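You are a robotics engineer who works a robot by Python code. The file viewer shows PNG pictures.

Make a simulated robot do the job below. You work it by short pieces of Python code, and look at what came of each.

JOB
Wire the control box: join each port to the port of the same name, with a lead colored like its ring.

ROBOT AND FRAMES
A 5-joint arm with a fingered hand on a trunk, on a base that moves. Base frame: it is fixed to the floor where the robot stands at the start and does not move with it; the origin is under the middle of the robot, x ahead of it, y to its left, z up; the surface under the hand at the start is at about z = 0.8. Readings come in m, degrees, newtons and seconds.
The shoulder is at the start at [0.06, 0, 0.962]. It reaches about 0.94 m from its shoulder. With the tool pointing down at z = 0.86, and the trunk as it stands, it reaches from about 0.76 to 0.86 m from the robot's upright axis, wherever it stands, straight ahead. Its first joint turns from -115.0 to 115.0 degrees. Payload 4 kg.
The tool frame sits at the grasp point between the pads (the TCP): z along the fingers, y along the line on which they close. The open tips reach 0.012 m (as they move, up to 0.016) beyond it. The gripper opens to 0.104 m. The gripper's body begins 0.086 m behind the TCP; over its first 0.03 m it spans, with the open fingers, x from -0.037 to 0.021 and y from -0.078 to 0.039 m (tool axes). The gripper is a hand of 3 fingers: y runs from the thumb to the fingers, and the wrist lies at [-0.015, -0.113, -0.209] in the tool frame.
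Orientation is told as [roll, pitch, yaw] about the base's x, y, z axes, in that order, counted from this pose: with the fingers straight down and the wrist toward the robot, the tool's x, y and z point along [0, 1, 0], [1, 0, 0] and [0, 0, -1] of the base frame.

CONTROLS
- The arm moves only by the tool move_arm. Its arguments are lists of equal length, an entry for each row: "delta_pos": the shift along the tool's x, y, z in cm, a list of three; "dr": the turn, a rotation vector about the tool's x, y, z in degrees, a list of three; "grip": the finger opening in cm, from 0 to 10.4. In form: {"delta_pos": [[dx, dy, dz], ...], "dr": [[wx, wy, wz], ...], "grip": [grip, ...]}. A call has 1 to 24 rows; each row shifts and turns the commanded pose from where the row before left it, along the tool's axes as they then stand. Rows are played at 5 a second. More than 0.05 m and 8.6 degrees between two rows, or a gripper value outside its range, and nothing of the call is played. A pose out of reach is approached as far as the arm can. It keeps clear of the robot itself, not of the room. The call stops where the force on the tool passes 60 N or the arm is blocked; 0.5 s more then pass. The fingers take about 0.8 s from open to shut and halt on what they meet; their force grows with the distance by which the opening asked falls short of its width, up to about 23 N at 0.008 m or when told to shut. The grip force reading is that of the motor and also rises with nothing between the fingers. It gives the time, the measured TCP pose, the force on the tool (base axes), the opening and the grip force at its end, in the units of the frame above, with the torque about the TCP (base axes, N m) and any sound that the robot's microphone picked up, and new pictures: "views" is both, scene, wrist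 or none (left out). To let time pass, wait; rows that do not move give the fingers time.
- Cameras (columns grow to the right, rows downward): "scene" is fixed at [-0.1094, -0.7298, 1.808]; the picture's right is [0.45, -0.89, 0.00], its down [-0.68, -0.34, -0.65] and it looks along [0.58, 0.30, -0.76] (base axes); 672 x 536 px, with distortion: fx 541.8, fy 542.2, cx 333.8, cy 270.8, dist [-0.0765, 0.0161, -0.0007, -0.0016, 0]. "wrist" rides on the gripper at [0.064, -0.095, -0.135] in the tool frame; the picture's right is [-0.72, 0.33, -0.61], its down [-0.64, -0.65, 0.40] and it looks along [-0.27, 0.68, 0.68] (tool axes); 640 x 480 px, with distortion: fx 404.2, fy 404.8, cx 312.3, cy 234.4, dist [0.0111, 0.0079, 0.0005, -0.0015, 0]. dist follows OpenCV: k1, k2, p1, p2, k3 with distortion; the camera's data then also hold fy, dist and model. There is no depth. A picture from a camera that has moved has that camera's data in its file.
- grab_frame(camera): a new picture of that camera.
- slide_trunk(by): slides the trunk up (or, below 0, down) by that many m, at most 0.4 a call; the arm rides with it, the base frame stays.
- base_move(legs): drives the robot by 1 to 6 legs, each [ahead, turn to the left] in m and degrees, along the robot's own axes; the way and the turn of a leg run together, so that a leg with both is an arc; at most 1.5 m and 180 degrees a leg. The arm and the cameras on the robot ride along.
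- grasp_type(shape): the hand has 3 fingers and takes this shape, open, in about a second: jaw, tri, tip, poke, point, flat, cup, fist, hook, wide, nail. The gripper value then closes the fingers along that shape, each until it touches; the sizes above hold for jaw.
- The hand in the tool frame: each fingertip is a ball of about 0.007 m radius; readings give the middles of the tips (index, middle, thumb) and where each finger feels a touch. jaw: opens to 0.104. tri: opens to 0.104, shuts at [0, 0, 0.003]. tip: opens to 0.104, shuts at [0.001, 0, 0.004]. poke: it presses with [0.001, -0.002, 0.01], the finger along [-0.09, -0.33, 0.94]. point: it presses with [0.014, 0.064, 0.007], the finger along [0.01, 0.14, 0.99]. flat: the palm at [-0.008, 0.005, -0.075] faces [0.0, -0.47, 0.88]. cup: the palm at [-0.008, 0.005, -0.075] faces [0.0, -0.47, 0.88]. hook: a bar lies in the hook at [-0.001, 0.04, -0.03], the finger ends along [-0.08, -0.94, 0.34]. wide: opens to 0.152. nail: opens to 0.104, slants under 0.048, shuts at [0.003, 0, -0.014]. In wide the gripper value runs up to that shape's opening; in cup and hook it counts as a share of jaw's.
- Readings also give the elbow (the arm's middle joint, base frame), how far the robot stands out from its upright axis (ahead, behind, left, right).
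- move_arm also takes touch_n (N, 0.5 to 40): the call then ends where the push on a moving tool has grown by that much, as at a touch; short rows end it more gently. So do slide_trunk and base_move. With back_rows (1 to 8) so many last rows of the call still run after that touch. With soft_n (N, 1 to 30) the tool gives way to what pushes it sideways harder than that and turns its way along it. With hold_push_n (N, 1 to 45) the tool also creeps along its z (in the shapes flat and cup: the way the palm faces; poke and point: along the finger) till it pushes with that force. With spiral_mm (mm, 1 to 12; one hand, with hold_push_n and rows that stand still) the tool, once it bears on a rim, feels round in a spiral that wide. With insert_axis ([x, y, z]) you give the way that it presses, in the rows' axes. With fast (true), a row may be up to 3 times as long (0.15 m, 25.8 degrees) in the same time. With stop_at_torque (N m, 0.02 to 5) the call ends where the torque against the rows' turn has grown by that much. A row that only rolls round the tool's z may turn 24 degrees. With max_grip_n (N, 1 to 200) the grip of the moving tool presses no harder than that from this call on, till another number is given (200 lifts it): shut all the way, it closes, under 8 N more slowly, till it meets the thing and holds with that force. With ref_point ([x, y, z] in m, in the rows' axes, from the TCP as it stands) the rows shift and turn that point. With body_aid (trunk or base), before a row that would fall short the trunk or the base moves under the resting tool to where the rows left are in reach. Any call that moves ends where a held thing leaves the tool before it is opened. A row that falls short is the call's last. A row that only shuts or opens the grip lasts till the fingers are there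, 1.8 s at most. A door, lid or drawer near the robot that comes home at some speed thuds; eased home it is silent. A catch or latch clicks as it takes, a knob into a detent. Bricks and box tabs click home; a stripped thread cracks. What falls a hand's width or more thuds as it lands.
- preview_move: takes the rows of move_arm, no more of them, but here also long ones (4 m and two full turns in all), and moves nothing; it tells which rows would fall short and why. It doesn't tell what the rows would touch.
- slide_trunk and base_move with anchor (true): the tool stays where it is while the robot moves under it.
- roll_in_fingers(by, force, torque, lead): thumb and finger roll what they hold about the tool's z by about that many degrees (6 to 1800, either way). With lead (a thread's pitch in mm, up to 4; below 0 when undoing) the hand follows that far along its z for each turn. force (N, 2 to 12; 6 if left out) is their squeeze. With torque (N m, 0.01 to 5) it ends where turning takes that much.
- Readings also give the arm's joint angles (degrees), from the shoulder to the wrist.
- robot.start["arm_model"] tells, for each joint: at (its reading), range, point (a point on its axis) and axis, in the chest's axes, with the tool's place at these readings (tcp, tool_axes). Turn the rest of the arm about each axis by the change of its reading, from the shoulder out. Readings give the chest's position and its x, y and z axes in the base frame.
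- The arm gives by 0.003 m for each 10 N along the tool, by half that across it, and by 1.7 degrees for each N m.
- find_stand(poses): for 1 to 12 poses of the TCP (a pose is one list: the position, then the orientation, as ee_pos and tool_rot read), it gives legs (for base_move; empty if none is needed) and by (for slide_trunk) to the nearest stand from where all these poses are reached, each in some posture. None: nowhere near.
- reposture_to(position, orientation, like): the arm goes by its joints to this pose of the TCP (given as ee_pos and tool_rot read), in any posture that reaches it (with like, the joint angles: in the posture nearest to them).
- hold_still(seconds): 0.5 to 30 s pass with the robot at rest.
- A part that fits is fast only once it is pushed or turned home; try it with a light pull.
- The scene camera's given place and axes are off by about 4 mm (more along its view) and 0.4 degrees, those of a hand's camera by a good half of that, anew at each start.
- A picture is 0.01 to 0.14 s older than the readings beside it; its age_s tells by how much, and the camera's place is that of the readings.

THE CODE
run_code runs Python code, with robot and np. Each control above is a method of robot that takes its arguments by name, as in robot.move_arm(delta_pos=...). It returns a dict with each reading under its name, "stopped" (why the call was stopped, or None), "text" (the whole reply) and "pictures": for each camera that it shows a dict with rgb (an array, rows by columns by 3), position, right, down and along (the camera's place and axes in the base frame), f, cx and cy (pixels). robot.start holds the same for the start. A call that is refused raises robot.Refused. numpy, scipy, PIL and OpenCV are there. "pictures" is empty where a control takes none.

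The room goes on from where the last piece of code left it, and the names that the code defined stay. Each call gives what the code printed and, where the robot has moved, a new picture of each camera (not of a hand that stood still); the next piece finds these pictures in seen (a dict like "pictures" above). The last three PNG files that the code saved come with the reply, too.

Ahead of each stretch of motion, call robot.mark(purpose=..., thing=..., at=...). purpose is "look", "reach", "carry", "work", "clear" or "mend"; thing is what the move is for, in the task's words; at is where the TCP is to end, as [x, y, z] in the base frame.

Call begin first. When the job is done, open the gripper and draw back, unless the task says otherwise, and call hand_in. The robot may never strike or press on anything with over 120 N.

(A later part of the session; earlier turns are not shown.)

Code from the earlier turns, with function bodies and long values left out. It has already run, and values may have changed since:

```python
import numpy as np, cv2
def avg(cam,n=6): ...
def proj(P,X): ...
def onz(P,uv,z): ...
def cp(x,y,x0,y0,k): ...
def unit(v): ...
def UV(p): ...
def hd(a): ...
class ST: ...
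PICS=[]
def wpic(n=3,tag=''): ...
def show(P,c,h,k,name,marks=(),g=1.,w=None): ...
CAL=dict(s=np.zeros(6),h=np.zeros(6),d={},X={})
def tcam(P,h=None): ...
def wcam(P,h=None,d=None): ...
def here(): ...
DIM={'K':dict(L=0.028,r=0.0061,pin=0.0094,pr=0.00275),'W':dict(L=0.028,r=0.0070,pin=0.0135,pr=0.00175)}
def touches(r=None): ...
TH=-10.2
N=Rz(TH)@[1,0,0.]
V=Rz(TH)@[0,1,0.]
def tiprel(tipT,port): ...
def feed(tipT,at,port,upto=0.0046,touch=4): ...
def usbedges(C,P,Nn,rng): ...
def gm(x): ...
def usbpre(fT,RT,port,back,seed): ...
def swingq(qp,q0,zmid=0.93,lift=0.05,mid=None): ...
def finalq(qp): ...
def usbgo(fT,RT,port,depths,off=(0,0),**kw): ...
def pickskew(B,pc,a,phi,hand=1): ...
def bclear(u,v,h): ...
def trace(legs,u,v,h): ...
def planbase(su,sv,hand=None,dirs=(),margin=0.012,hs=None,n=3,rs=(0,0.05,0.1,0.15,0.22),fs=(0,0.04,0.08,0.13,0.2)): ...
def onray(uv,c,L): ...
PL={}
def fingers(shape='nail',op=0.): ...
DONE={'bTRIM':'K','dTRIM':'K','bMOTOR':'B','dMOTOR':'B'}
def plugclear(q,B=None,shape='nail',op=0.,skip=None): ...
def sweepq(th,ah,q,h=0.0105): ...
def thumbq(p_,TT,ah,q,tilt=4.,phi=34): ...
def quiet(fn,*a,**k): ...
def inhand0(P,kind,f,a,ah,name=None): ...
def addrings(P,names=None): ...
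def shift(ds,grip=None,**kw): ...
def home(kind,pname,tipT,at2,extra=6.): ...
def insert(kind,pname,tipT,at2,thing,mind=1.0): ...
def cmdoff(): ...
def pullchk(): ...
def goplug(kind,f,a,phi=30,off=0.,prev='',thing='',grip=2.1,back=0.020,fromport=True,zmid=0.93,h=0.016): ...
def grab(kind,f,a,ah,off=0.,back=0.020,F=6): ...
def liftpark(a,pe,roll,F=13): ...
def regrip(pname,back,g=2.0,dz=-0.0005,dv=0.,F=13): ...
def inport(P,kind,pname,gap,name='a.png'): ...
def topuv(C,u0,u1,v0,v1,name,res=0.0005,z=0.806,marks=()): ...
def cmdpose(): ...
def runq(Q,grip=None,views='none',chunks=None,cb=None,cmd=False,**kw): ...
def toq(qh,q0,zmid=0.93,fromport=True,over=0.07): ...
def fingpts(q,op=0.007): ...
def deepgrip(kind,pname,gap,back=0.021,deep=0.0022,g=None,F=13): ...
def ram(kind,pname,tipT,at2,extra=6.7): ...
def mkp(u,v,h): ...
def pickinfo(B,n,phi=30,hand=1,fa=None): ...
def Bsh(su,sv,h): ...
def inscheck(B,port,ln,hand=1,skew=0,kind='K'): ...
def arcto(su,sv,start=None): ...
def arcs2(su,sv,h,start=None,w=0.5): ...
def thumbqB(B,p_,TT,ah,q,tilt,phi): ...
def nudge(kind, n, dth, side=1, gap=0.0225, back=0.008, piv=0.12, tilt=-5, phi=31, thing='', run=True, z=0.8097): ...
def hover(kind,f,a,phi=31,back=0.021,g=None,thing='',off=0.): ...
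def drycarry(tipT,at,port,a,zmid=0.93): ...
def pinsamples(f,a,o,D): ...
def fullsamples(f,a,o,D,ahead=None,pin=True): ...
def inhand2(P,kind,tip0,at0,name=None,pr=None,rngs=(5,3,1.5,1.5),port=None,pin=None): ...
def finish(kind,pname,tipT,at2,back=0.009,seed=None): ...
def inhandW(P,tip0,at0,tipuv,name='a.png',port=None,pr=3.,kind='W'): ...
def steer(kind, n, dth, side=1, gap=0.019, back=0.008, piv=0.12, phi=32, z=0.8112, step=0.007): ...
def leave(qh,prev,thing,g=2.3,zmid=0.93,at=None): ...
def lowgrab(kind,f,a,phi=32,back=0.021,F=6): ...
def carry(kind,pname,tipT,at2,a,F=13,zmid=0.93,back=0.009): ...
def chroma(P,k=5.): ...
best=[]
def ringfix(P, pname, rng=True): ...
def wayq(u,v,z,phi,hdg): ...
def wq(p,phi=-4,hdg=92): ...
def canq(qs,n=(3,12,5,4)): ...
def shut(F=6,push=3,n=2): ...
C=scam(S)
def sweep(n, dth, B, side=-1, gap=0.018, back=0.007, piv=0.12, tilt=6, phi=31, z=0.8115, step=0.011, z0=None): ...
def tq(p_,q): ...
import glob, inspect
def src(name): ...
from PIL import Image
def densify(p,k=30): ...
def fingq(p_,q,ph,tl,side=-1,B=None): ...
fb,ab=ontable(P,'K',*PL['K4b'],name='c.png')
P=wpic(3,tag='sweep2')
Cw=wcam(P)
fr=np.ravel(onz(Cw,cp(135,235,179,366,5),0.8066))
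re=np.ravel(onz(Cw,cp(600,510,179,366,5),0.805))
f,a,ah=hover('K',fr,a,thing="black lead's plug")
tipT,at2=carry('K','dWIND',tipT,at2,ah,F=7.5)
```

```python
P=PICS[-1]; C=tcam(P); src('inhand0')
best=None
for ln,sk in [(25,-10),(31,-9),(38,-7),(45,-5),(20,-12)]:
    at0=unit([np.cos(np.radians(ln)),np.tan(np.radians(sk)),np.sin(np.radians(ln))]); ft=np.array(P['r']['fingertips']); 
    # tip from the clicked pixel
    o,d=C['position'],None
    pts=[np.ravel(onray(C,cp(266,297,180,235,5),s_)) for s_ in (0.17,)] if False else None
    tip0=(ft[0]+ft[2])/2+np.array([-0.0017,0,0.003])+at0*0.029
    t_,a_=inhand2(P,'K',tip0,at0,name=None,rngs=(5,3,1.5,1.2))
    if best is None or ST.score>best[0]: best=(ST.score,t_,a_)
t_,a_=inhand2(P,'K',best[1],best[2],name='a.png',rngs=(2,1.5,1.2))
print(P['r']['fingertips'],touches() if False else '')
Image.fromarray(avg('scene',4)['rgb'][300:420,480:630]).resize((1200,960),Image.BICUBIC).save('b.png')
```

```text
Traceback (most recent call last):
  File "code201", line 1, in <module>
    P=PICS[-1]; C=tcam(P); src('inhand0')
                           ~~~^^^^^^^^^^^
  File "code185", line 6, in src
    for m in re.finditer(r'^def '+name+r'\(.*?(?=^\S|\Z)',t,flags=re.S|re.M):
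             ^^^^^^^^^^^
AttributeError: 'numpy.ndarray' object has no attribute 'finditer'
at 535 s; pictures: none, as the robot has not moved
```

```python
import re
best=None; ft=np.array(P['r']['fingertips'])
for ln,sk in [(25,-10),(31,-9),(38,-7),(45,-5),(20,-12)]:
    at0=unit([np.cos(np.radians(ln)),np.tan(np.radians(sk)),np.sin(np.radians(ln))])
    tip0=(ft[0]+ft[2])/2+np.array([-0.0017,0,0.003])+at0*0.029
    t_,a_=inhand2(P,'K',tip0,at0,name=None,rngs=(5,3,1.5,1.2))
    if best is None or ST.score>best[0]: best=(ST.score,t_,a_)
t_,a_=inhand2(P,'K',best[1],best[2],name='a.png',rngs=(2,1.5,1.2))
print(P['r']['fingertips'])
Image.fromarray(avg('scene',4)['rgb'][300:420,480:630]).resize((1200,960),Image.BICUBIC).save('b.png')
```

```text
inhand lean 34.7 skew -6.7 sd [0.9 0.5] ahead 20.0 off [-2.6 -0.4  3.7] tip [ 0.0248 -0.0056  0.0066] good ['23/23', '15/15', '2/4'] score 35.5
inhand lean 34.8 skew -6.7 sd [0.8 0.6] ahead 20.0 off [-2.6 -0.4  3.7] tip [ 0.0248 -0.0056  0.0067] good ['23/24', '15/15', '2/4'] score 35.6
inhand lean 34.8 skew -6.6 sd [0.8 0.6] ahead 20.0 off [-2.7 -0.4  3.8] tip [ 0.0248 -0.0055  0.0068] good ['24/25', '15/15', '2/4'] score 36.0
inhand lean 34.8 skew -6.4 sd [0.9 0.6] ahead 20.0 off [-2.7 -0.4  3.8] tip [ 0.0247 -0.0054  0.0068] good ['23/24', '15/15', '2/4'] score 35.8
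inhand lean 34.7 skew -6.8 sd [0.9 0.5] ahead 20.0 off [-2.6 -0.4  3.6] tip [ 0.0249 -0.0057  0.0066] good ['24/24', '15/15', '2/4'] score 36.0
inhand lean 34.8 skew -6.6 sd [0.8 0.6] ahead 20.0 off [-2.7 -0.4  3.8] tip [ 0.0248 -0.0055  0.0067] good ['24/25', '15/15', '2/4'] score 36.1
a.png origin [179 242] k 5
[[0.0042, 0.0093, -0.013], [-0.0081, -0.0037, -0.0551], [0.0027, -0.0128, -0.0144]]
at 535 s; pictures: a.png, b.png
```

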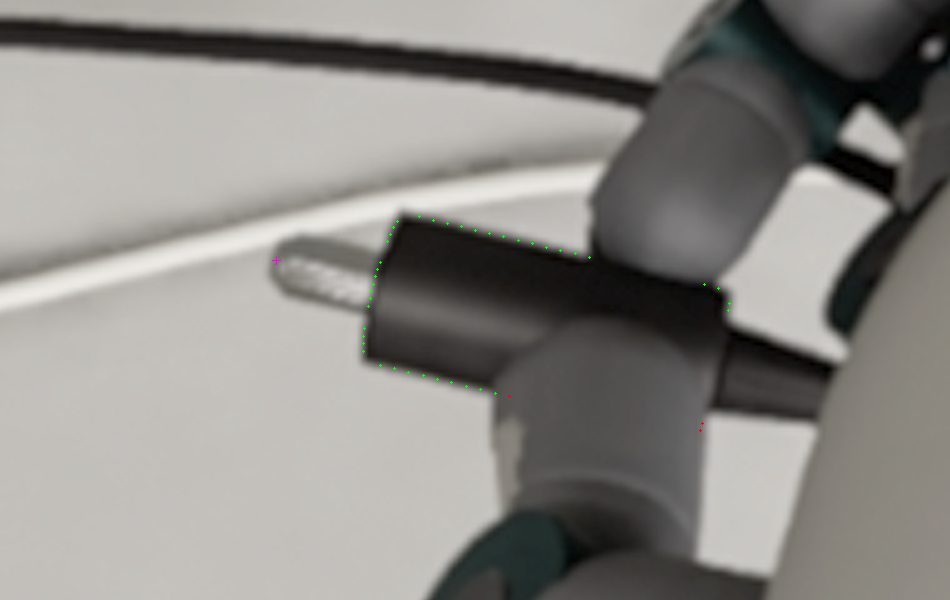

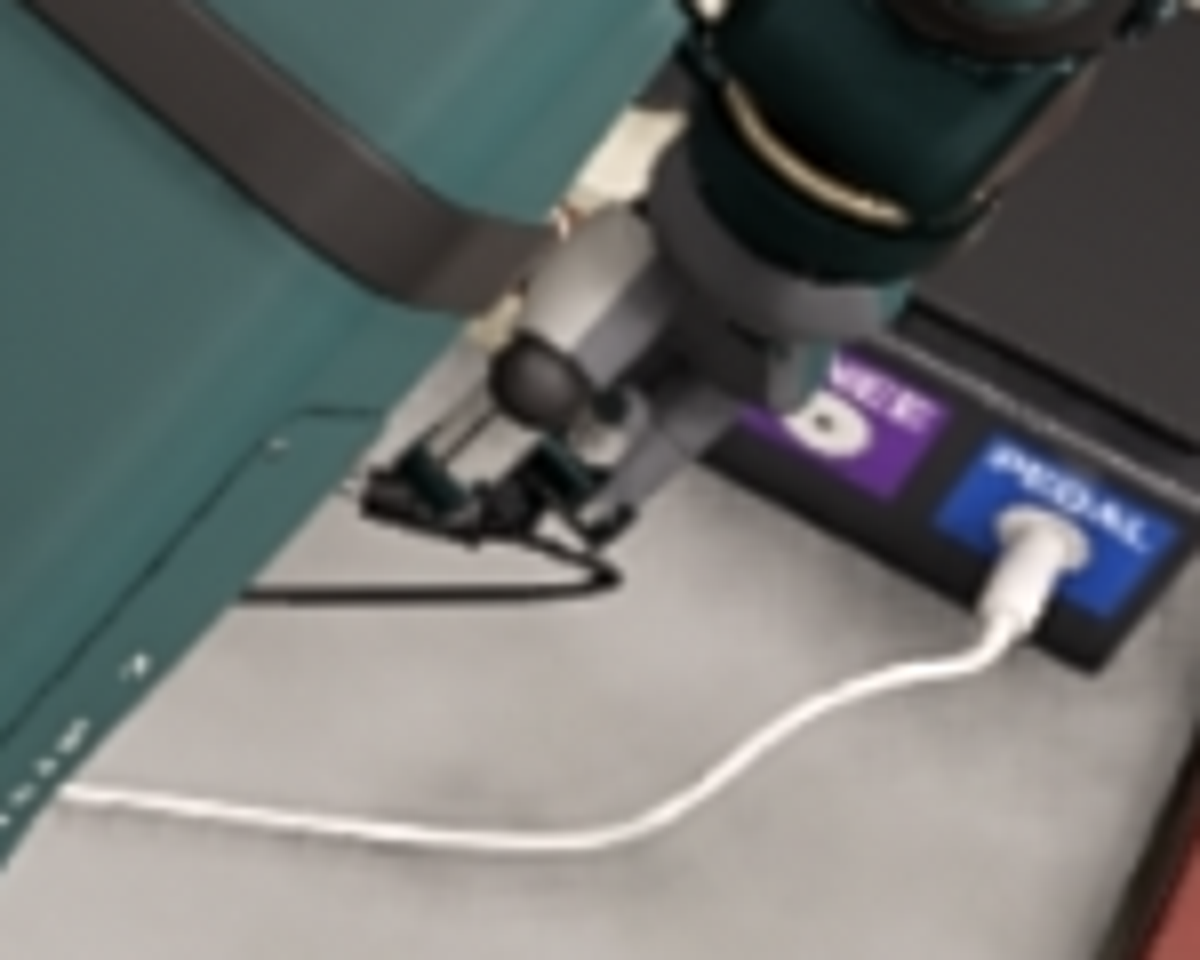

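```python
for Pp in PICS:
    if Pp['tag'] in ('grip','carry','pre','fed','regrip2') :
        r=Pp['r']; ft=np.array(r['fingertips']); tk=[k for k in r if 'touch' in k]
        print(Pp['id'],Pp['tag'],'t %.1f'%r['time'] if 'time' in r else '', 'w %.4f ff %.1f'%(r.get('gripper_width',r.get('opening',0)) or 0,r['finger_force']),'d %.1f'%(np.linalg.norm(ft[0]-ft[2])*1000),[r[k] for k in tk])
print(list(ST.r.keys()))
```

```text
13 carry t 40.0 w 0.0057 ff 5.7 d 22.3 [[[0.0022, 0.0048, -0.0105], None, [0.0026, -0.0075, -0.0126]]]
14 carry t 41.9 w 0.0053 ff 6.1 d 22.2 [[[0.003, 0.0041, -0.0107], None, [0.0038, -0.0076, -0.0117]]]
15 pre t 43.3 w 0.0052 ff 6.1 d 22.0 [[[0.0036, 0.004, -0.0096], None, [0.0035, -0.0079, -0.0127]]]
23 grip t 84.3 w 0.0082 ff 6.2 d 22.0 [[[0.0029, 0.0045, -0.0129], None, [0.0012, -0.0087, -0.0144]]]
24 carry t 89.7 w 0.0060 ff 7.0 d 21.5 [[[0.0032, 0.0037, -0.0114], None, [0.0035, -0.0074, -0.0125]]]
25 pre t 92.3 w 0.0059 ff 7.4 d 21.2 [[[0.0036, 0.0038, -0.0109], None, [0.0032, -0.0079, -0.0116]]]
26 fed t 95.1 w 0.0059 ff 12.5 d 22.2 [[[0.0032, 0.0036, -0.0098], None, [0.0043, -0.0083, -0.0108]]]
56 grip t 229.7 w 0.0092 ff 6.1 d 24.6 [[[0.0048, 0.0068, -0.0109], None, [0.001, -0.0085, -0.0139]]]
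57 carry t 235.0 w 0.0058 ff 7.4 d 21.9 [[[0.004, 0.004, -0.01], None, [0.0026, -0.008, -0.0137]]]
58 pre t 237.3 w 0.0051 ff 7.2 d 22.2 [[[0.0024, 0.0041, -0.0099], None, [0.0025, -0.0083, -0.012]]]
59 fed t 240.0 w 0.0050 ff 15.6 d 21.8 [[[0.0088, 0.0035, -0.0081], None, [0.0041, -0.0082, -0.0111]]]
62 regrip2 t 245.3 w 0.0077 ff 13.2 d 23.3 [[[0.0034, 0.0059, -0.014], None, [0.002, -0.007, -0.0157]]]
66 grip t 260.6 w 0.0085 ff 5.9 d 22.9 [[[0.0029, 0.0046, -0.013], None, [0.0019, -0.01, -0.0125]]]
71 pre t 296.6 w 0.0055 ff 6.1 d 22.3 [[[0.0021, 0.0044, -0.0109], None, [0.0034, -0.008, -0.0112]]]
73 fed t 299.4 w 0.0054 ff 12.2 d 21.9 [[[0.0021, 0.0041, -0.0087], None, [0.0022, -0.0077, -0.01]]]
77 regrip2 t 308.2 w 0.0076 ff 12.8 d 22.3 [[[0.0035, 0.0047, -0.0154], None, [0.0033, -0.009, -0.0164]]]
83 grip t 329.9 w 0.0078 ff 6.4 d 23.0 [[[0.0032, 0.0052, -0.0128], None, [0.0017, -0.0082, -0.0143]]]
84 carry t 335.3 w 0.0055 ff 7.6 d 22.0 [[[0.0016, 0.0038, -0.0108], None, [0.0017, -0.0068, -0.0133]]]
85 pre t 339.6 w 0.0056 ff 6.2 d 22.0 [[[0.0025, 0.004, -0.0099], None, [0.0021, -0.0078, -0.0132]]]
86 fed t 342.2 w 0.0058 ff 12.2 d 21.7 [[[0.0028, 0.0046, -0.0086], None, [0.003, -0.0081, -0.0102]]]
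88 regrip2 t 347.9 w 0.0084 ff 13.1 d 21.9 [[[0.0048, 0.0049, -0.0128], None, [0.0017, -0.0071, -0.0146]]]
95 grip t 375.0 w 0.0076 ff 6.2 d 22.7 [[[0.0025, 0.0043, -0.0128], None, [0.001, -0.0096, -0.0126]]]
96 carry t 380.3 w 0.0059 ff 8.9 d 22.4 [[[0.0033, 0.0032, -0.0122], None, [0.0018, -0.0084, -0.0134]]]
97 carry t 380.3 w 0.0059 ff 8.9 d 22.4 [[[0.0033, 0.0032, -0.0122], None, [0.0018, -0.0084, -0.0134]]]
98 pre t 382.9 w 0.0050 ff 6.4 d 22.4 [[[0.0028, 0.0042, -0.0122], None, [0.0019, -0.0077, -0.0124]]]
99 fed t 386.1 w 0.0056 ff 13.0 d 22.5 [[[0.0042, 0.0034, -0.0098], None, [0.0039, -0.008, -0.0106]]]
101 regrip2 t 391.9 w 0.0081 ff 12.7 d 23.0 [[[0.0046, 0.0053, -0.0134], [-0.0092, 0.001, -0.0256], [0.0016, -0.0086, -0.0149]]]
106 grip t 410.9 w 0.0094 ff 3.4 d 23.7 [[[0.0038, 0.0045, -0.0135], None, [0.0003, -0.0093, -0.0132]]]
107 carry t 416.6 w 0.0054 ff 6.0 d 21.1 [[[0.0019, 0.0045, -0.0107], None, [0.0018, -0.0078, -0.0129]]]
108 carry t 416.6 w 0.0054 ff 6.0 d 21.1 [[[0.0019, 0.0045, -0.0107], None, [0.0018, -0.0078, -0.0129]]]
109 pre t 425.0 w 0.0054 ff 6.3 d 21.0 [[[-0.0003, 0.0044, -0.0082], None, [0.0012, -0.0089, -0.0078]]]
110 pre t 427.2 w 0.0037 ff 5.5 d 22.8 [[[-0.0009, 0.0041, -0.0084], None, [-0.0009, -0.009, -0.0084]]]
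111 pre t 428.8 w 0.0037 ff 6.1 d 22.8 [[[-0.0011, 0.0035, -0.0081], None, [-0.0002, -0.0091, -0.0079]]]
112 fed t 430.4 w 0.0000 ff 8.0 d 11.8 []
129 grip t 487.4 w 0.0076 ff 6.6 d 24.1 [[[0.0051, 0.0056, -0.0112], None, [0.0022, -0.0085, -0.0152]]]
130 carry t 490.9 w 0.0083 ff 3.5 d 23.2 [[[0.0041, 0.0039, -0.0117], None, [0.0017, -0.009, -0.0139]]]
131 pre t 492.6 w 0.0082 ff 3.8 d 23.5 [[[0.0038, 0.0045, -0.0104], None, [0.0014, -0.0089, -0.0144]]]
132 fed t 495.3 w 0.0057 ff 7.0 d 22.4 [[[0.0031, 0.0035, -0.0108], None, [0.0025, -0.0076, -0.0111]]]
134 regrip2 t 501.9 w 0.0088 ff 13.4 d 23.0 [[[0.0041, 0.0057, -0.0139], None, [0.002, -0.0073, -0.0151]]]
144 grip t 529.1 w 0.0080 ff 6.4 d 22.8 [[[0.0028, 0.0047, -0.0124], None, [0.0027, -0.0076, -0.0137]]]
145 carry t 534.6 w 0.0066 ff 3.2 d 22.2 [[[0.0002, 0.0041, -0.0099], None, [0.0029, -0.0079, -0.0114]]]
['stopped', 'text', 'time', 'ee_pos', 'tool_rot', 'force', 'moment', 'gripper_width', 'finger_force', 'shape', 'fingertips', 'touch', 'joint angles', 'elbow', "joints allow a turn about the tool's z of", 'trunk travel left (down, up)', 'robot x, y, heading', 'stands out', 'chest position', 'chest axes', 'pictures']
at 535 s; pictures: none, as the robot has not moved
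```

```python
tipT,at2=t_,a_
tipT,at2=finish('K','dWIND',tipT,at2,back=0.007,seed=[-53,43,116,-1,101])
```

```text
pre [-53.  43. 116.  -2. 106.] err 0.0 0.0 clear at home (np.float64(0.01115610162834381), 5) y [-0.11 -0.76 -0.64]
rows 14 min clear 0.027 part 6 row 13 qmin [-53.  34. 104.  -2.  13.] qmax [-48.  43. 120.  46. 106.]
t 537.9 uvz [ 0.7735 -0.7086  0.8359] F(uvz) [ 0.2  0.3 -0.3] w 0.0067 ff 3.7 q [-52.6  43.4 115.4  -1.8 105.7] stop: None
   | touch: [[-0.0007, 0.0036, -0.0085], -, [0.0011, -0.0077, -0.0115]]
rings [('dKNEE', [-2.0, -1.1], 0.75), ('dWIND', [-0.5, -4.1], 0.55)]
inhand lean 51.1 skew -3.2 sd [1.4 1. ] ahead 21.5 off [-3.3 -0.6  2.6] tip [ 0.0187 -0.0042  0.013 ] good ['20/25', '15/15', '4/4'] score 32.2
   tip-port [-7.8  4.2 -9.4] axis off (v,z deg) [  8.2 -14.3]
a.png origin [179 248] k 5
at 538 s; pictures: scene, wrist, a.png
```

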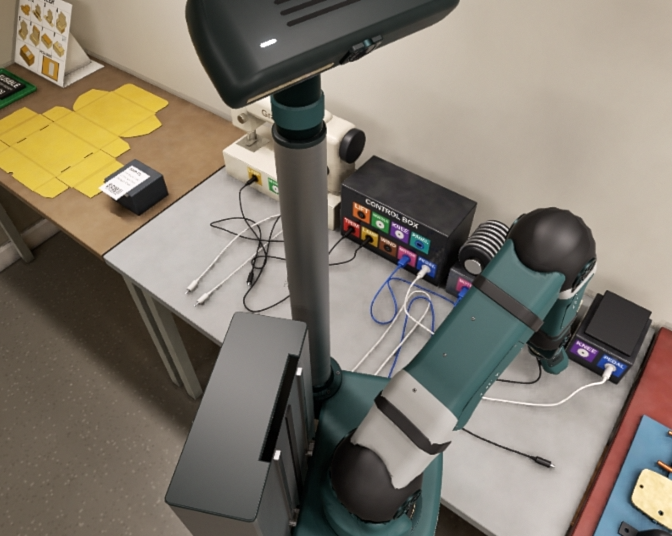

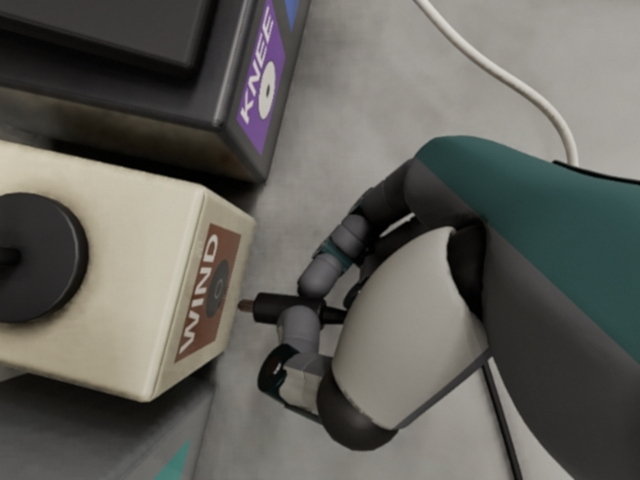

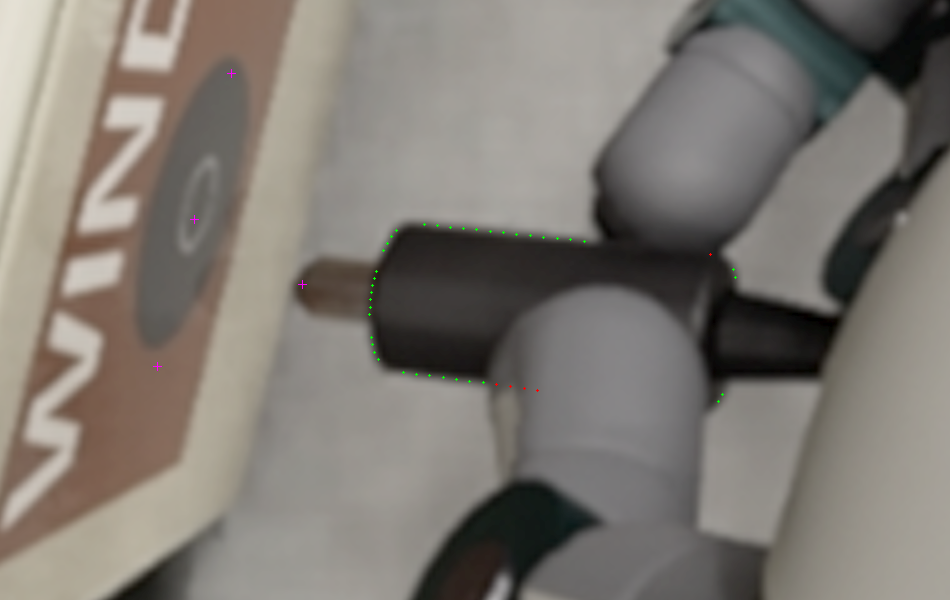

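```python
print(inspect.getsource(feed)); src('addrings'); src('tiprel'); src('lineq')
Pa,Pb=PICS[145],PICS[146]; port=CAL['X']['dWIND']; print(UV(port))
show(Pa,(325,14),14,12,'a.png',marks=proj(wcam(Pa),[port]),w=36,g=.7)
show(Pb,(219,289),34,12,'b.png',marks=proj(wcam(Pb),[port]),w=24,g=.7)
```

```text
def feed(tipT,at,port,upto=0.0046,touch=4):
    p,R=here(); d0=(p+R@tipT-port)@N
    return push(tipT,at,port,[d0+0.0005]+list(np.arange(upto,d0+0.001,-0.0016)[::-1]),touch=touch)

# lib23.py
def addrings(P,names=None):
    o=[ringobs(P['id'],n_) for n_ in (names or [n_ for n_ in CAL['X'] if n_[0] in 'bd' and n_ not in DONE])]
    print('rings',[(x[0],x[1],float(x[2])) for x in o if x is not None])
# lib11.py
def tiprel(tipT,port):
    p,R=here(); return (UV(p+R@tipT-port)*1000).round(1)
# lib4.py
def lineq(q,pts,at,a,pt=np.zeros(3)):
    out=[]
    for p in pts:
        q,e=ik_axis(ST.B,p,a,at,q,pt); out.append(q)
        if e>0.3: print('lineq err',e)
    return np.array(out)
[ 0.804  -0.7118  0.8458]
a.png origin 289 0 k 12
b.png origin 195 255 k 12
at 538 s; pictures: a.png, b.png
```

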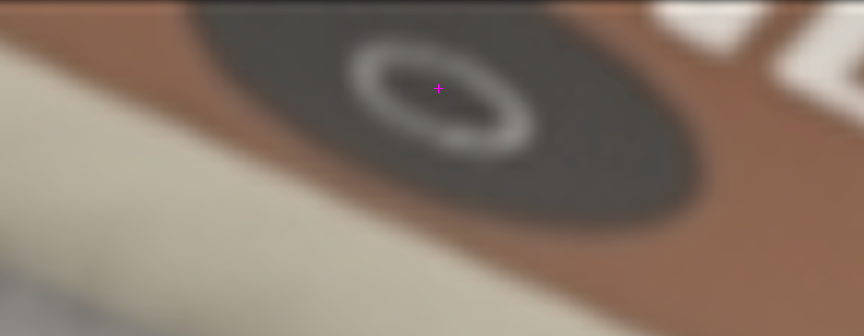

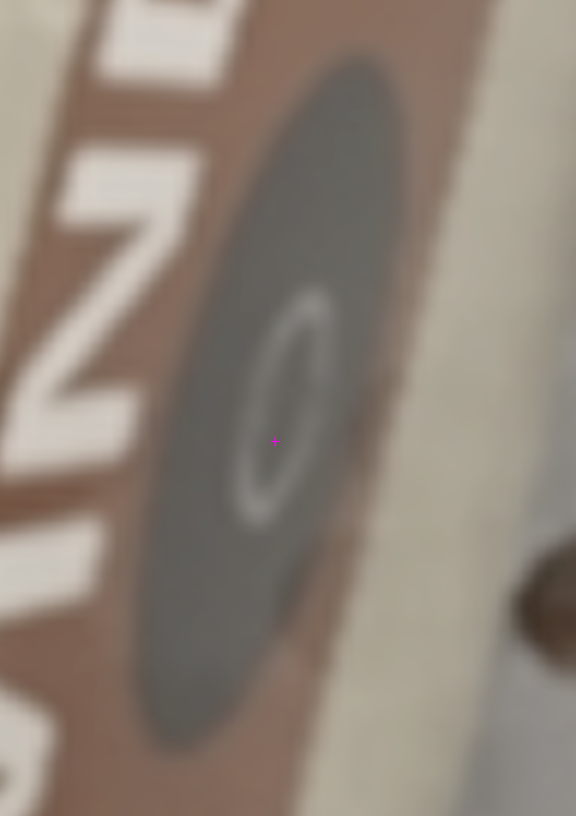

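```python
code='''
def localport(P,uv,port):
    C=wcam(P); d=unit(np.ravel(onz(C,uv,port[2]))-C['position']); q=C['position']+d*((port-C['position'])@d); print('local shift',(UV(q-port)*1000).round(1)); return q
'''
open('lib34.py','a').write(code); exec(code)
pl_=localport(Pb,cp(286,405,195,255,12),port)
e=tiprel(tipT,pl_); print(e); d=np.array([-3.0,0,0])-e
robot.mark(purpose="work",thing="black lead's plug into the winder's WIND port",at=(port-N*0.015).tolist())
r=shift([d*[0.2,0.5,0.5],d*[0.6,0.9,0.9],d]); P=wpic(5,tag='pre')
t_,a_=inhand2(P,'K',tipT,at2,name='a.png',port=pl_)
```

```text
local shift [-0.  -1.2 -0.1]
[-7.8  5.5 -9.3]
t 538.7 uvz [ 0.7774 -0.7141  0.8453] F(uvz) [-0.1  0.4 -0.8] w 0.0067 ff 3.6 q [-52.   42.4 114.8  -0.1 105.1] stop: None
   | touch: [[-0.001, 0.0035, -0.0086], -, [0.0009, -0.0087, -0.0108]]
inhand lean 51.6 skew -3.9 sd [1.4 1. ] ahead 21.3 off [-3.7 -0.6  2.8] tip [ 0.018  -0.0045  0.0133] good ['22/26', '14/15', '4/4'] score 32.2
   tip-port [-2.8  0.9 -0.2] axis off (v,z deg) [  8.9 -14.4]
a.png origin [180 249] k 5
at 539 s; pictures: scene, wrist, a.png
```

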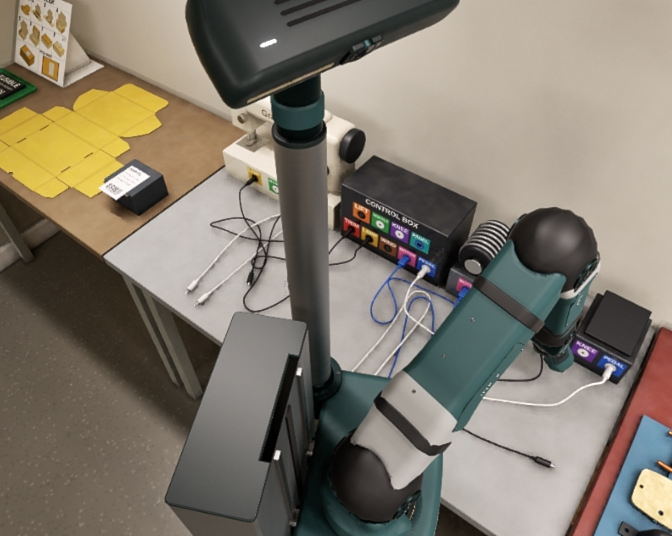

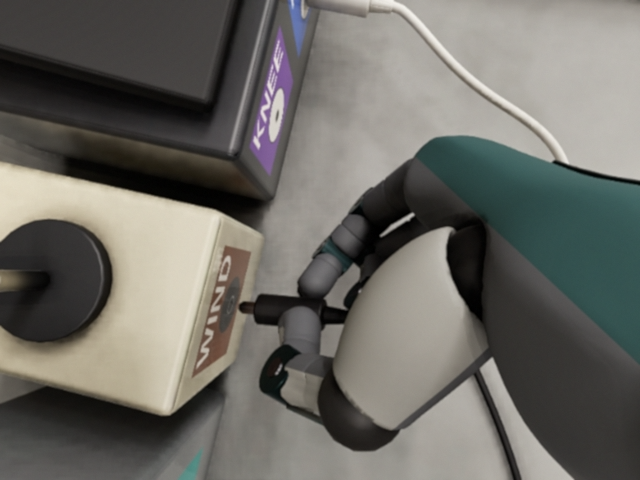

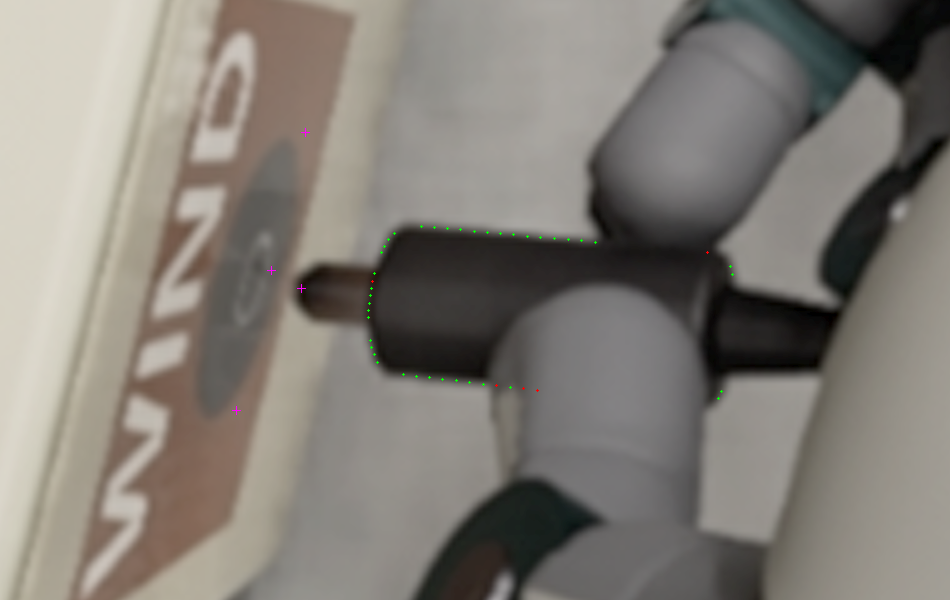

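```python
tipT,at2=t_,a_
pl_=localport(P,cp(252,279,180,249,5),port); e=tiprel(tipT,pl_); print(e); d=np.array([0,0,0.4])-e
us=np.arange(1.6,d[0]+3.6,1.4)
r=shift([(0.3,d[1],d[2])]+[(u,d[1]+max(0,u-d[0])*0.25,d[2]-max(0,u-d[0])*0.4) for u in us],touch_n=2.5); P=wpic(5,tag='fed')
t_,a_=inhand2(P,'K',tipT,at2,name='a.png',port=pl_)
```

```text
local shift [ 1.3 -0.2  0.3]
[-4.1 -0.2 -0.6]
t 540.2 uvz [ 0.783  -0.7143  0.8458] F(uvz) [-0.9 -0.4 -0.3] w 0.0067 ff 4.3 q [-52.3  42.8 113.5   0.8 105.3] stop: None
   | touch: [[-0.0006, 0.0041, -0.008], -, [-0.0007, -0.0077, -0.0109]]
inhand lean 50.7 skew -3.0 sd [1.7 1.3] ahead 20.7 off [-4.8 -0.1  3.9] tip [ 0.0165 -0.0031  0.0131] good ['18/26', '8/15', '4/4'] score 28.0
   tip-port [-0.3 -0.1 -0.2] axis off (v,z deg) [  7.7 -14.3]
a.png origin [184 249] k 5
at 540 s; pictures: scene, wrist, a.png
```

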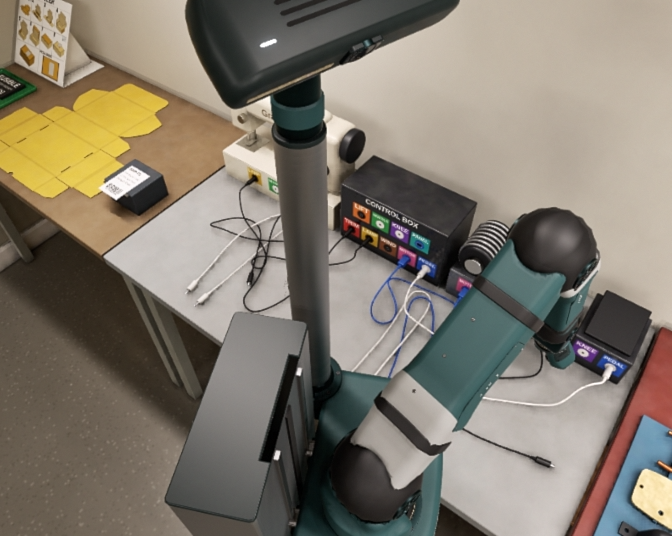

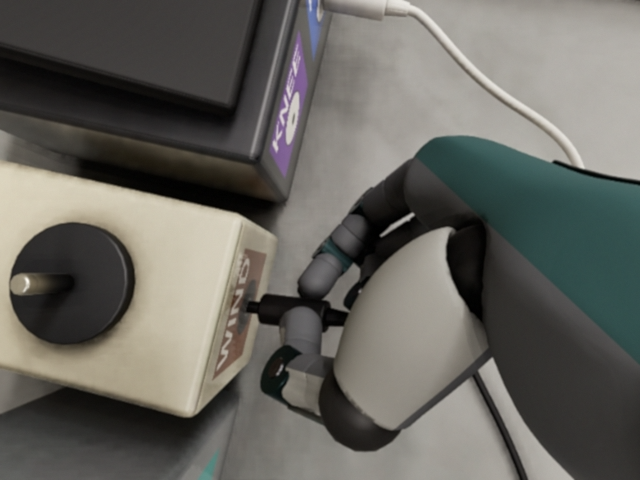

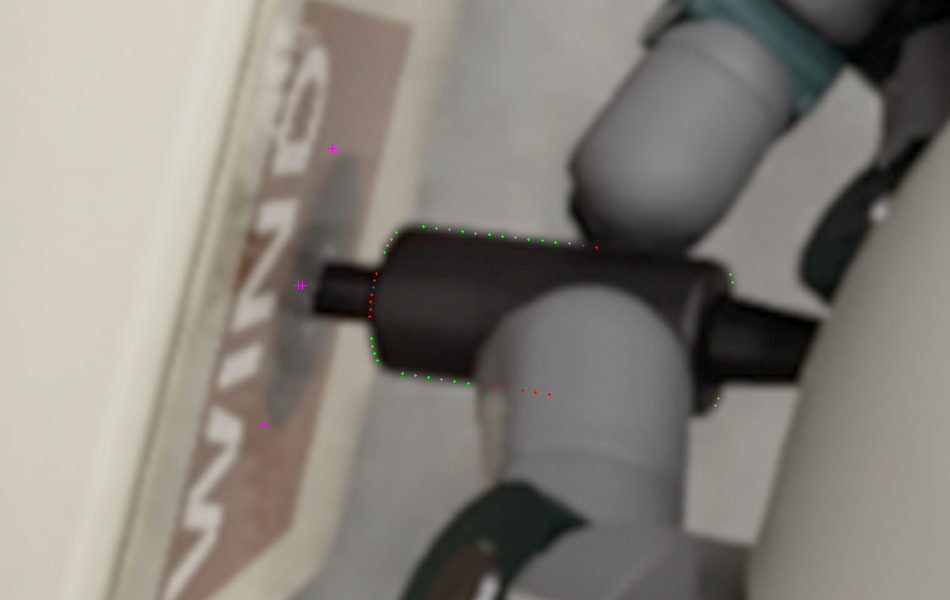

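```python
r=shift([(0.1,1.3,-2.0),(0.3,2.6,-4.0),(0.6,3.8,-6.0),(1.0,4.7,-7.5),(2.2,4.9,-7.9),(3.2,4.9,-7.9)],touch_n=3); P=wpic(5,tag='fed')
p,R=here(); t_,a_=inhand2(P,'K',R.T@(pl_+N*0.003-p),R.T@N,name='a.png',port=pl_)
```

```text
t 542.4 uvz [ 0.7847 -0.7083  0.8372] F(uvz) [-0.9 -0.2  1.4] w 0.0053 ff 7.1 q [-52.9  44.1 113.1  -0.3 105.8] stop: stopped in row 6: the force on the tool changed by as much as was asked
   | touch: [[0.0008, 0.0037, -0.0078], -, [0.0013, -0.0079, -0.0108]]
inhand lean 33.3 skew -4.2 sd [1.2 0.9] ahead 16.7 off [-2.7 -0.2  4.1] tip [ 0.0214 -0.0044  0.0044] good ['19/24', '15/15', '4/4'] score 33.4
   tip-port [ 0.9  0.3 -0.5] axis off (v,z deg) [-2.5 -0.2]
a.png origin [189 245] k 5
at 542 s; pictures: scene, wrist, a.png
```

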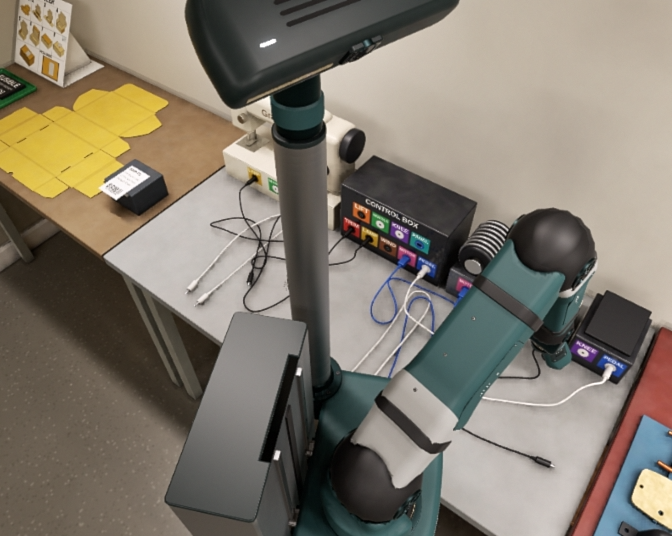

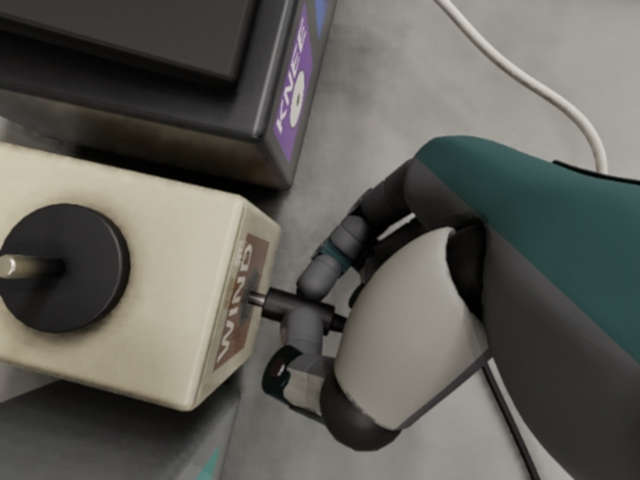

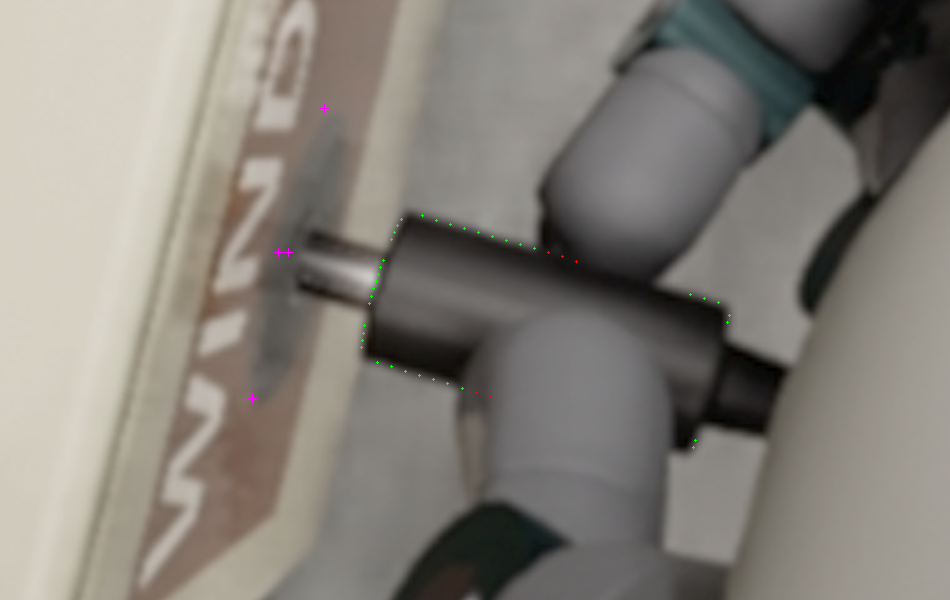

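```python
tipT,at2=t_,a_
r=shift([(0.3,-0.5,0.5),(1.5,-0.8,0.8),(3.0,-0.8,0.8),(4.5,-0.8,0.8)],touch_n=7,max_grip_n=13,cmd=True); P=wpic(5,tag='fed')
t_,a_=inhand2(P,'K',tipT,at2,name='a.png',port=pl_)
```

```text
t 543.7 uvz [ 0.7877 -0.7091  0.8389] F(uvz) [-5.8  1.3  1.8] w 0.0056 ff 12.6 q [-52.9  44.3 112.4   0.3 105.8] stop: None
   | touch: [[-0.001, 0.0041, -0.0074], -, [-0.0001, -0.0076, -0.0103]]
inhand lean 36.0 skew -5.6 sd [0.7 0.5] ahead 16.4 off [-2.7 -0.3  3.7] tip [ 0.02   -0.0046  0.0045] good ['20/24', '14/15', '4/4'] score 33.6
   tip-port [ 2.3 -0.6  0.4] axis off (v,z deg) [ 0.4 -1.6]
a.png origin [193 246] k 5
at 544 s; pictures: scene, wrist, a.png
```

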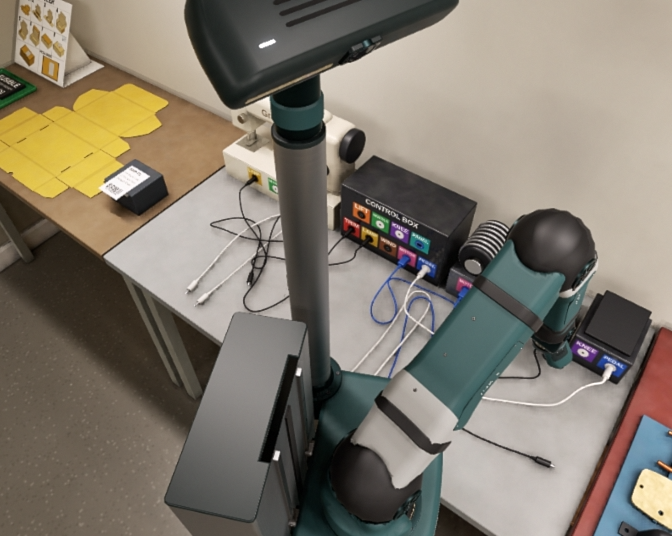

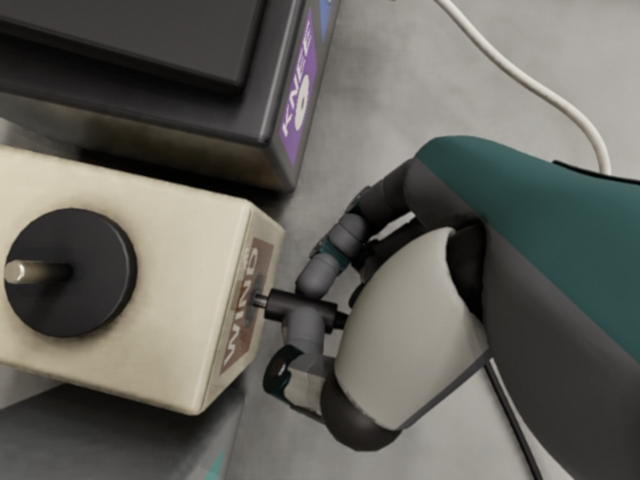

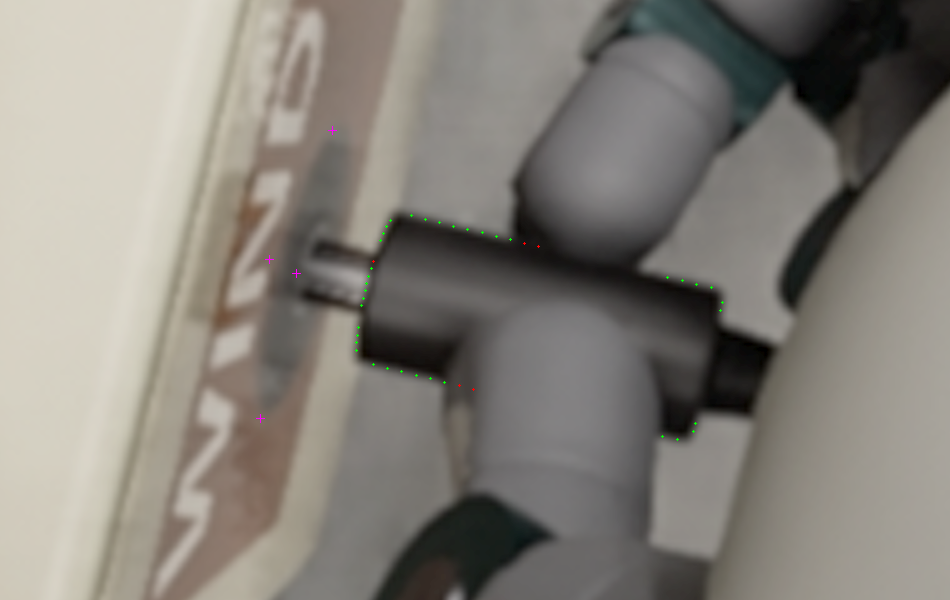

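```python
tipT,at2=t_,a_
r=shift([(1.5,0.2,0.1),(3.2,0.3,0.2),(4.8,0.3,0.3),(6.2,0.3,0.3)],touch_n=9,cmd=True); P=wpic(5,tag='fed'); print(r['text'][-300:])
t_,a_=inhand2(P,'K',tipT,at2,name='a.png',port=pl_)
```

```text
t 544.8 uvz [ 0.7928 -0.7093  0.8396] F(uvz) [-6.8  0.5  0.8] w 0.006 ff 13.1 q [-52.9  44.5 111.5   1.2 105.9] stop: None
   | touch: [[-0.0007, 0.0048, -0.0078], -, [-0.0001, -0.0078, -0.0099]]
n about the tool's z of: [0.0, 0.0]
trunk travel left (down, up): [-0.652, 0.338]
robot x, y, heading: [0.1071, -0.6076, -73.7]
stands out: [0.428, 0.286, 0.476, 0.326]
chest position: [0.1058, -0.6093, 1.1395]
chest axes: [[0.2776, -0.9607, 0.0003], [0.9607, 0.2776, 0.0005], [-0.0005, 0.0002, 1.0]]
inhand lean 39.9 skew -4.2 sd [3.2 2.1] ahead 16.7 off [-2.9 -0.4  3.4] tip [ 0.0191 -0.0041  0.0057] good ['17/24', '2/15', '0/4'] score 17.6
   tip-port [ 7.5  0.6 -0.7] axis off (v,z deg) [ 1.8 -5.5]
a.png origin [194 246] k 5
at 545 s; pictures: scene, wrist, a.png
```

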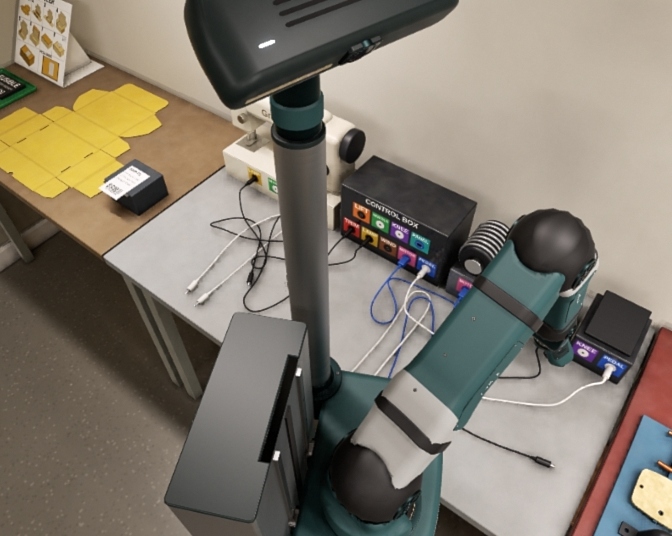

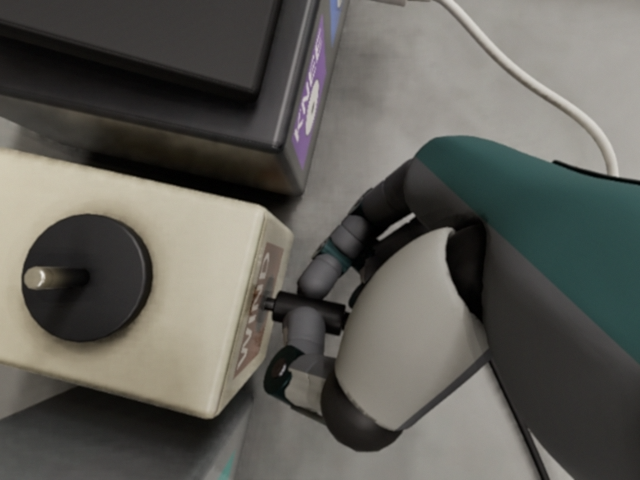

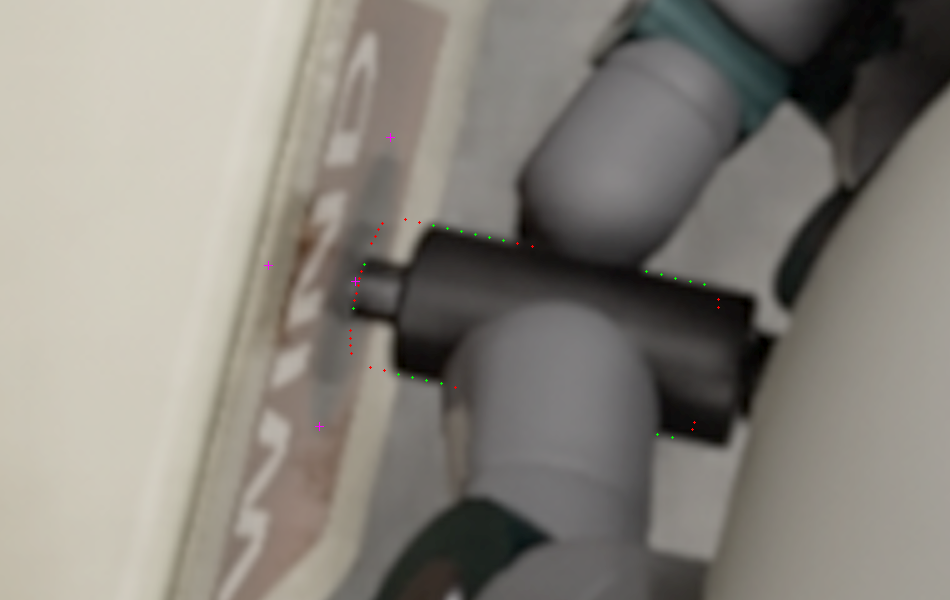

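```python
CAL['X']['dWIND']=pl_+V*0.0003-N*0.0004
tipT,at2=deepgrip('K','dWIND',0.0042,back=0.0215,deep=0.002,g=1.8)
```

```text
regrip shift [-7.9  6.7 -5.9]
t 546.9 uvz [ 0.7858 -0.7023  0.834 ] F(uvz) [ 0.2 -1.5  1. ] w 0.0183 ff 0.1 q [-53.5  44.6 113.   -0.6 106.5] stop: None
   | touch: [-, [-0.0129, 0.0022, -0.024], -]
err [ 0.3 -0.1  0.4]
t 548.2 uvz [ 0.7859 -0.7022  0.8339] F(uvz) [-0.2 -1.8 -0.6] w 0.0074 ff 9.6 q [-53.5  44.6 113.   -0.6 106.5] stop: None
   | meanF(uvz) [-0.4 -1.2  0.4]
   | touch: [[0.0026, 0.0056, -0.0136], -, [0.0024, -0.0083, -0.0146]]
inhand lean 31.5 skew -1.5 sd [1.1 0.8] ahead 17.4 off [ 0.   0.1 -0. ] tip [ 0.0263 -0.0026 -0.0008] good ['20/23', '14/15', '4/4'] score 34.5
   tip-port [ 3.1 -0.4  0.3] axis off (v,z deg) [-5.7 -0.7]
b.png origin [187 232] k 5
at 548 s; pictures: scene, wrist, b.png
```

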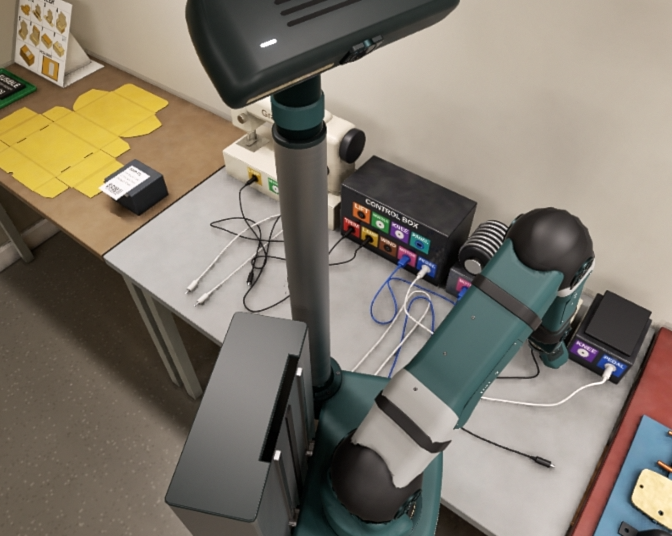

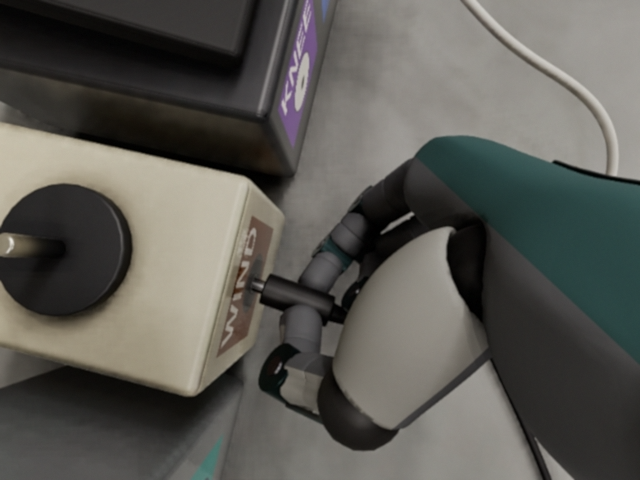

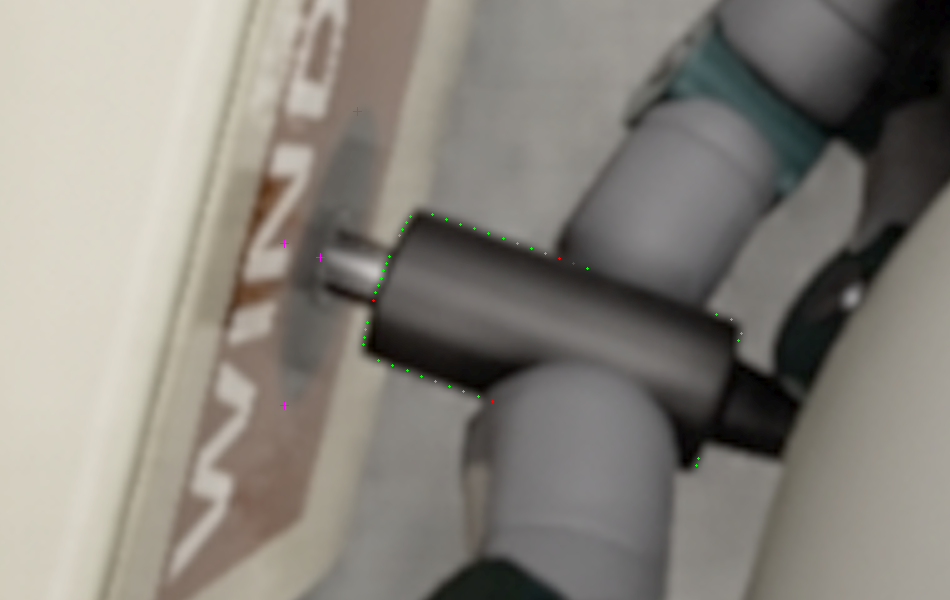

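```python
code='''
def ram2(kind,pname,tipT,at2,extra=6.7,dv=0.,dz=0.,gap=None):
    port=CAL['X'][pname]; e=tiprel(tipT,port); tot=(DIM[kind]['pin']*1000-e[0] if gap is None else gap)+extra
    us=list(np.arange(2,tot-2.4,2.))+[tot-1.4,tot]
    r=shift(([(0.3,dv*.7,dz*.7)] if dv or dz else [])+[(u,dv,dz+u*0.12) for u in us],touch_n=15); snap='snap' in r['text']
    if snap: pullchk(); DONE[pname]=kind
    P=wpic(tag='home'); show(P,(280,295),55,5,'a.png',w=80,g=.7); return snap
'''
open('lib34.py','a').write(code); exec(code)
print(ram2('K','dWIND',tipT,at2,dv=-1.9,gap=5.4))
```

```text
t 550.0 uvz [ 0.7946 -0.7046  0.8348] F(uvz) [-11.   -0.9   2.3] w 0.0073 ff 12.7 q [-53.4  45.4 111.    0.8 106.4] stop: None
   | touch: [[0.0034, 0.0048, -0.0142], -, [0.0013, -0.0064, -0.0125]]
   | heard: snap
t 551.1 uvz [ 0.7912 -0.7036  0.8348] F(uvz) [ 2.3 -2.4  0.4] w 0.0068 ff 13.4 q [-53.4  44.9 111.9   0.1 106.3] stop: None
   | meanF(uvz) [ 1.2 -1.4  0.7]
   | touch: [[0.0024, 0.0052, -0.0136], -, [0.0033, -0.0078, -0.0134]]
a.png origin 200 240 k 5
True
at 551 s; pictures: scene, wrist, a.png
```

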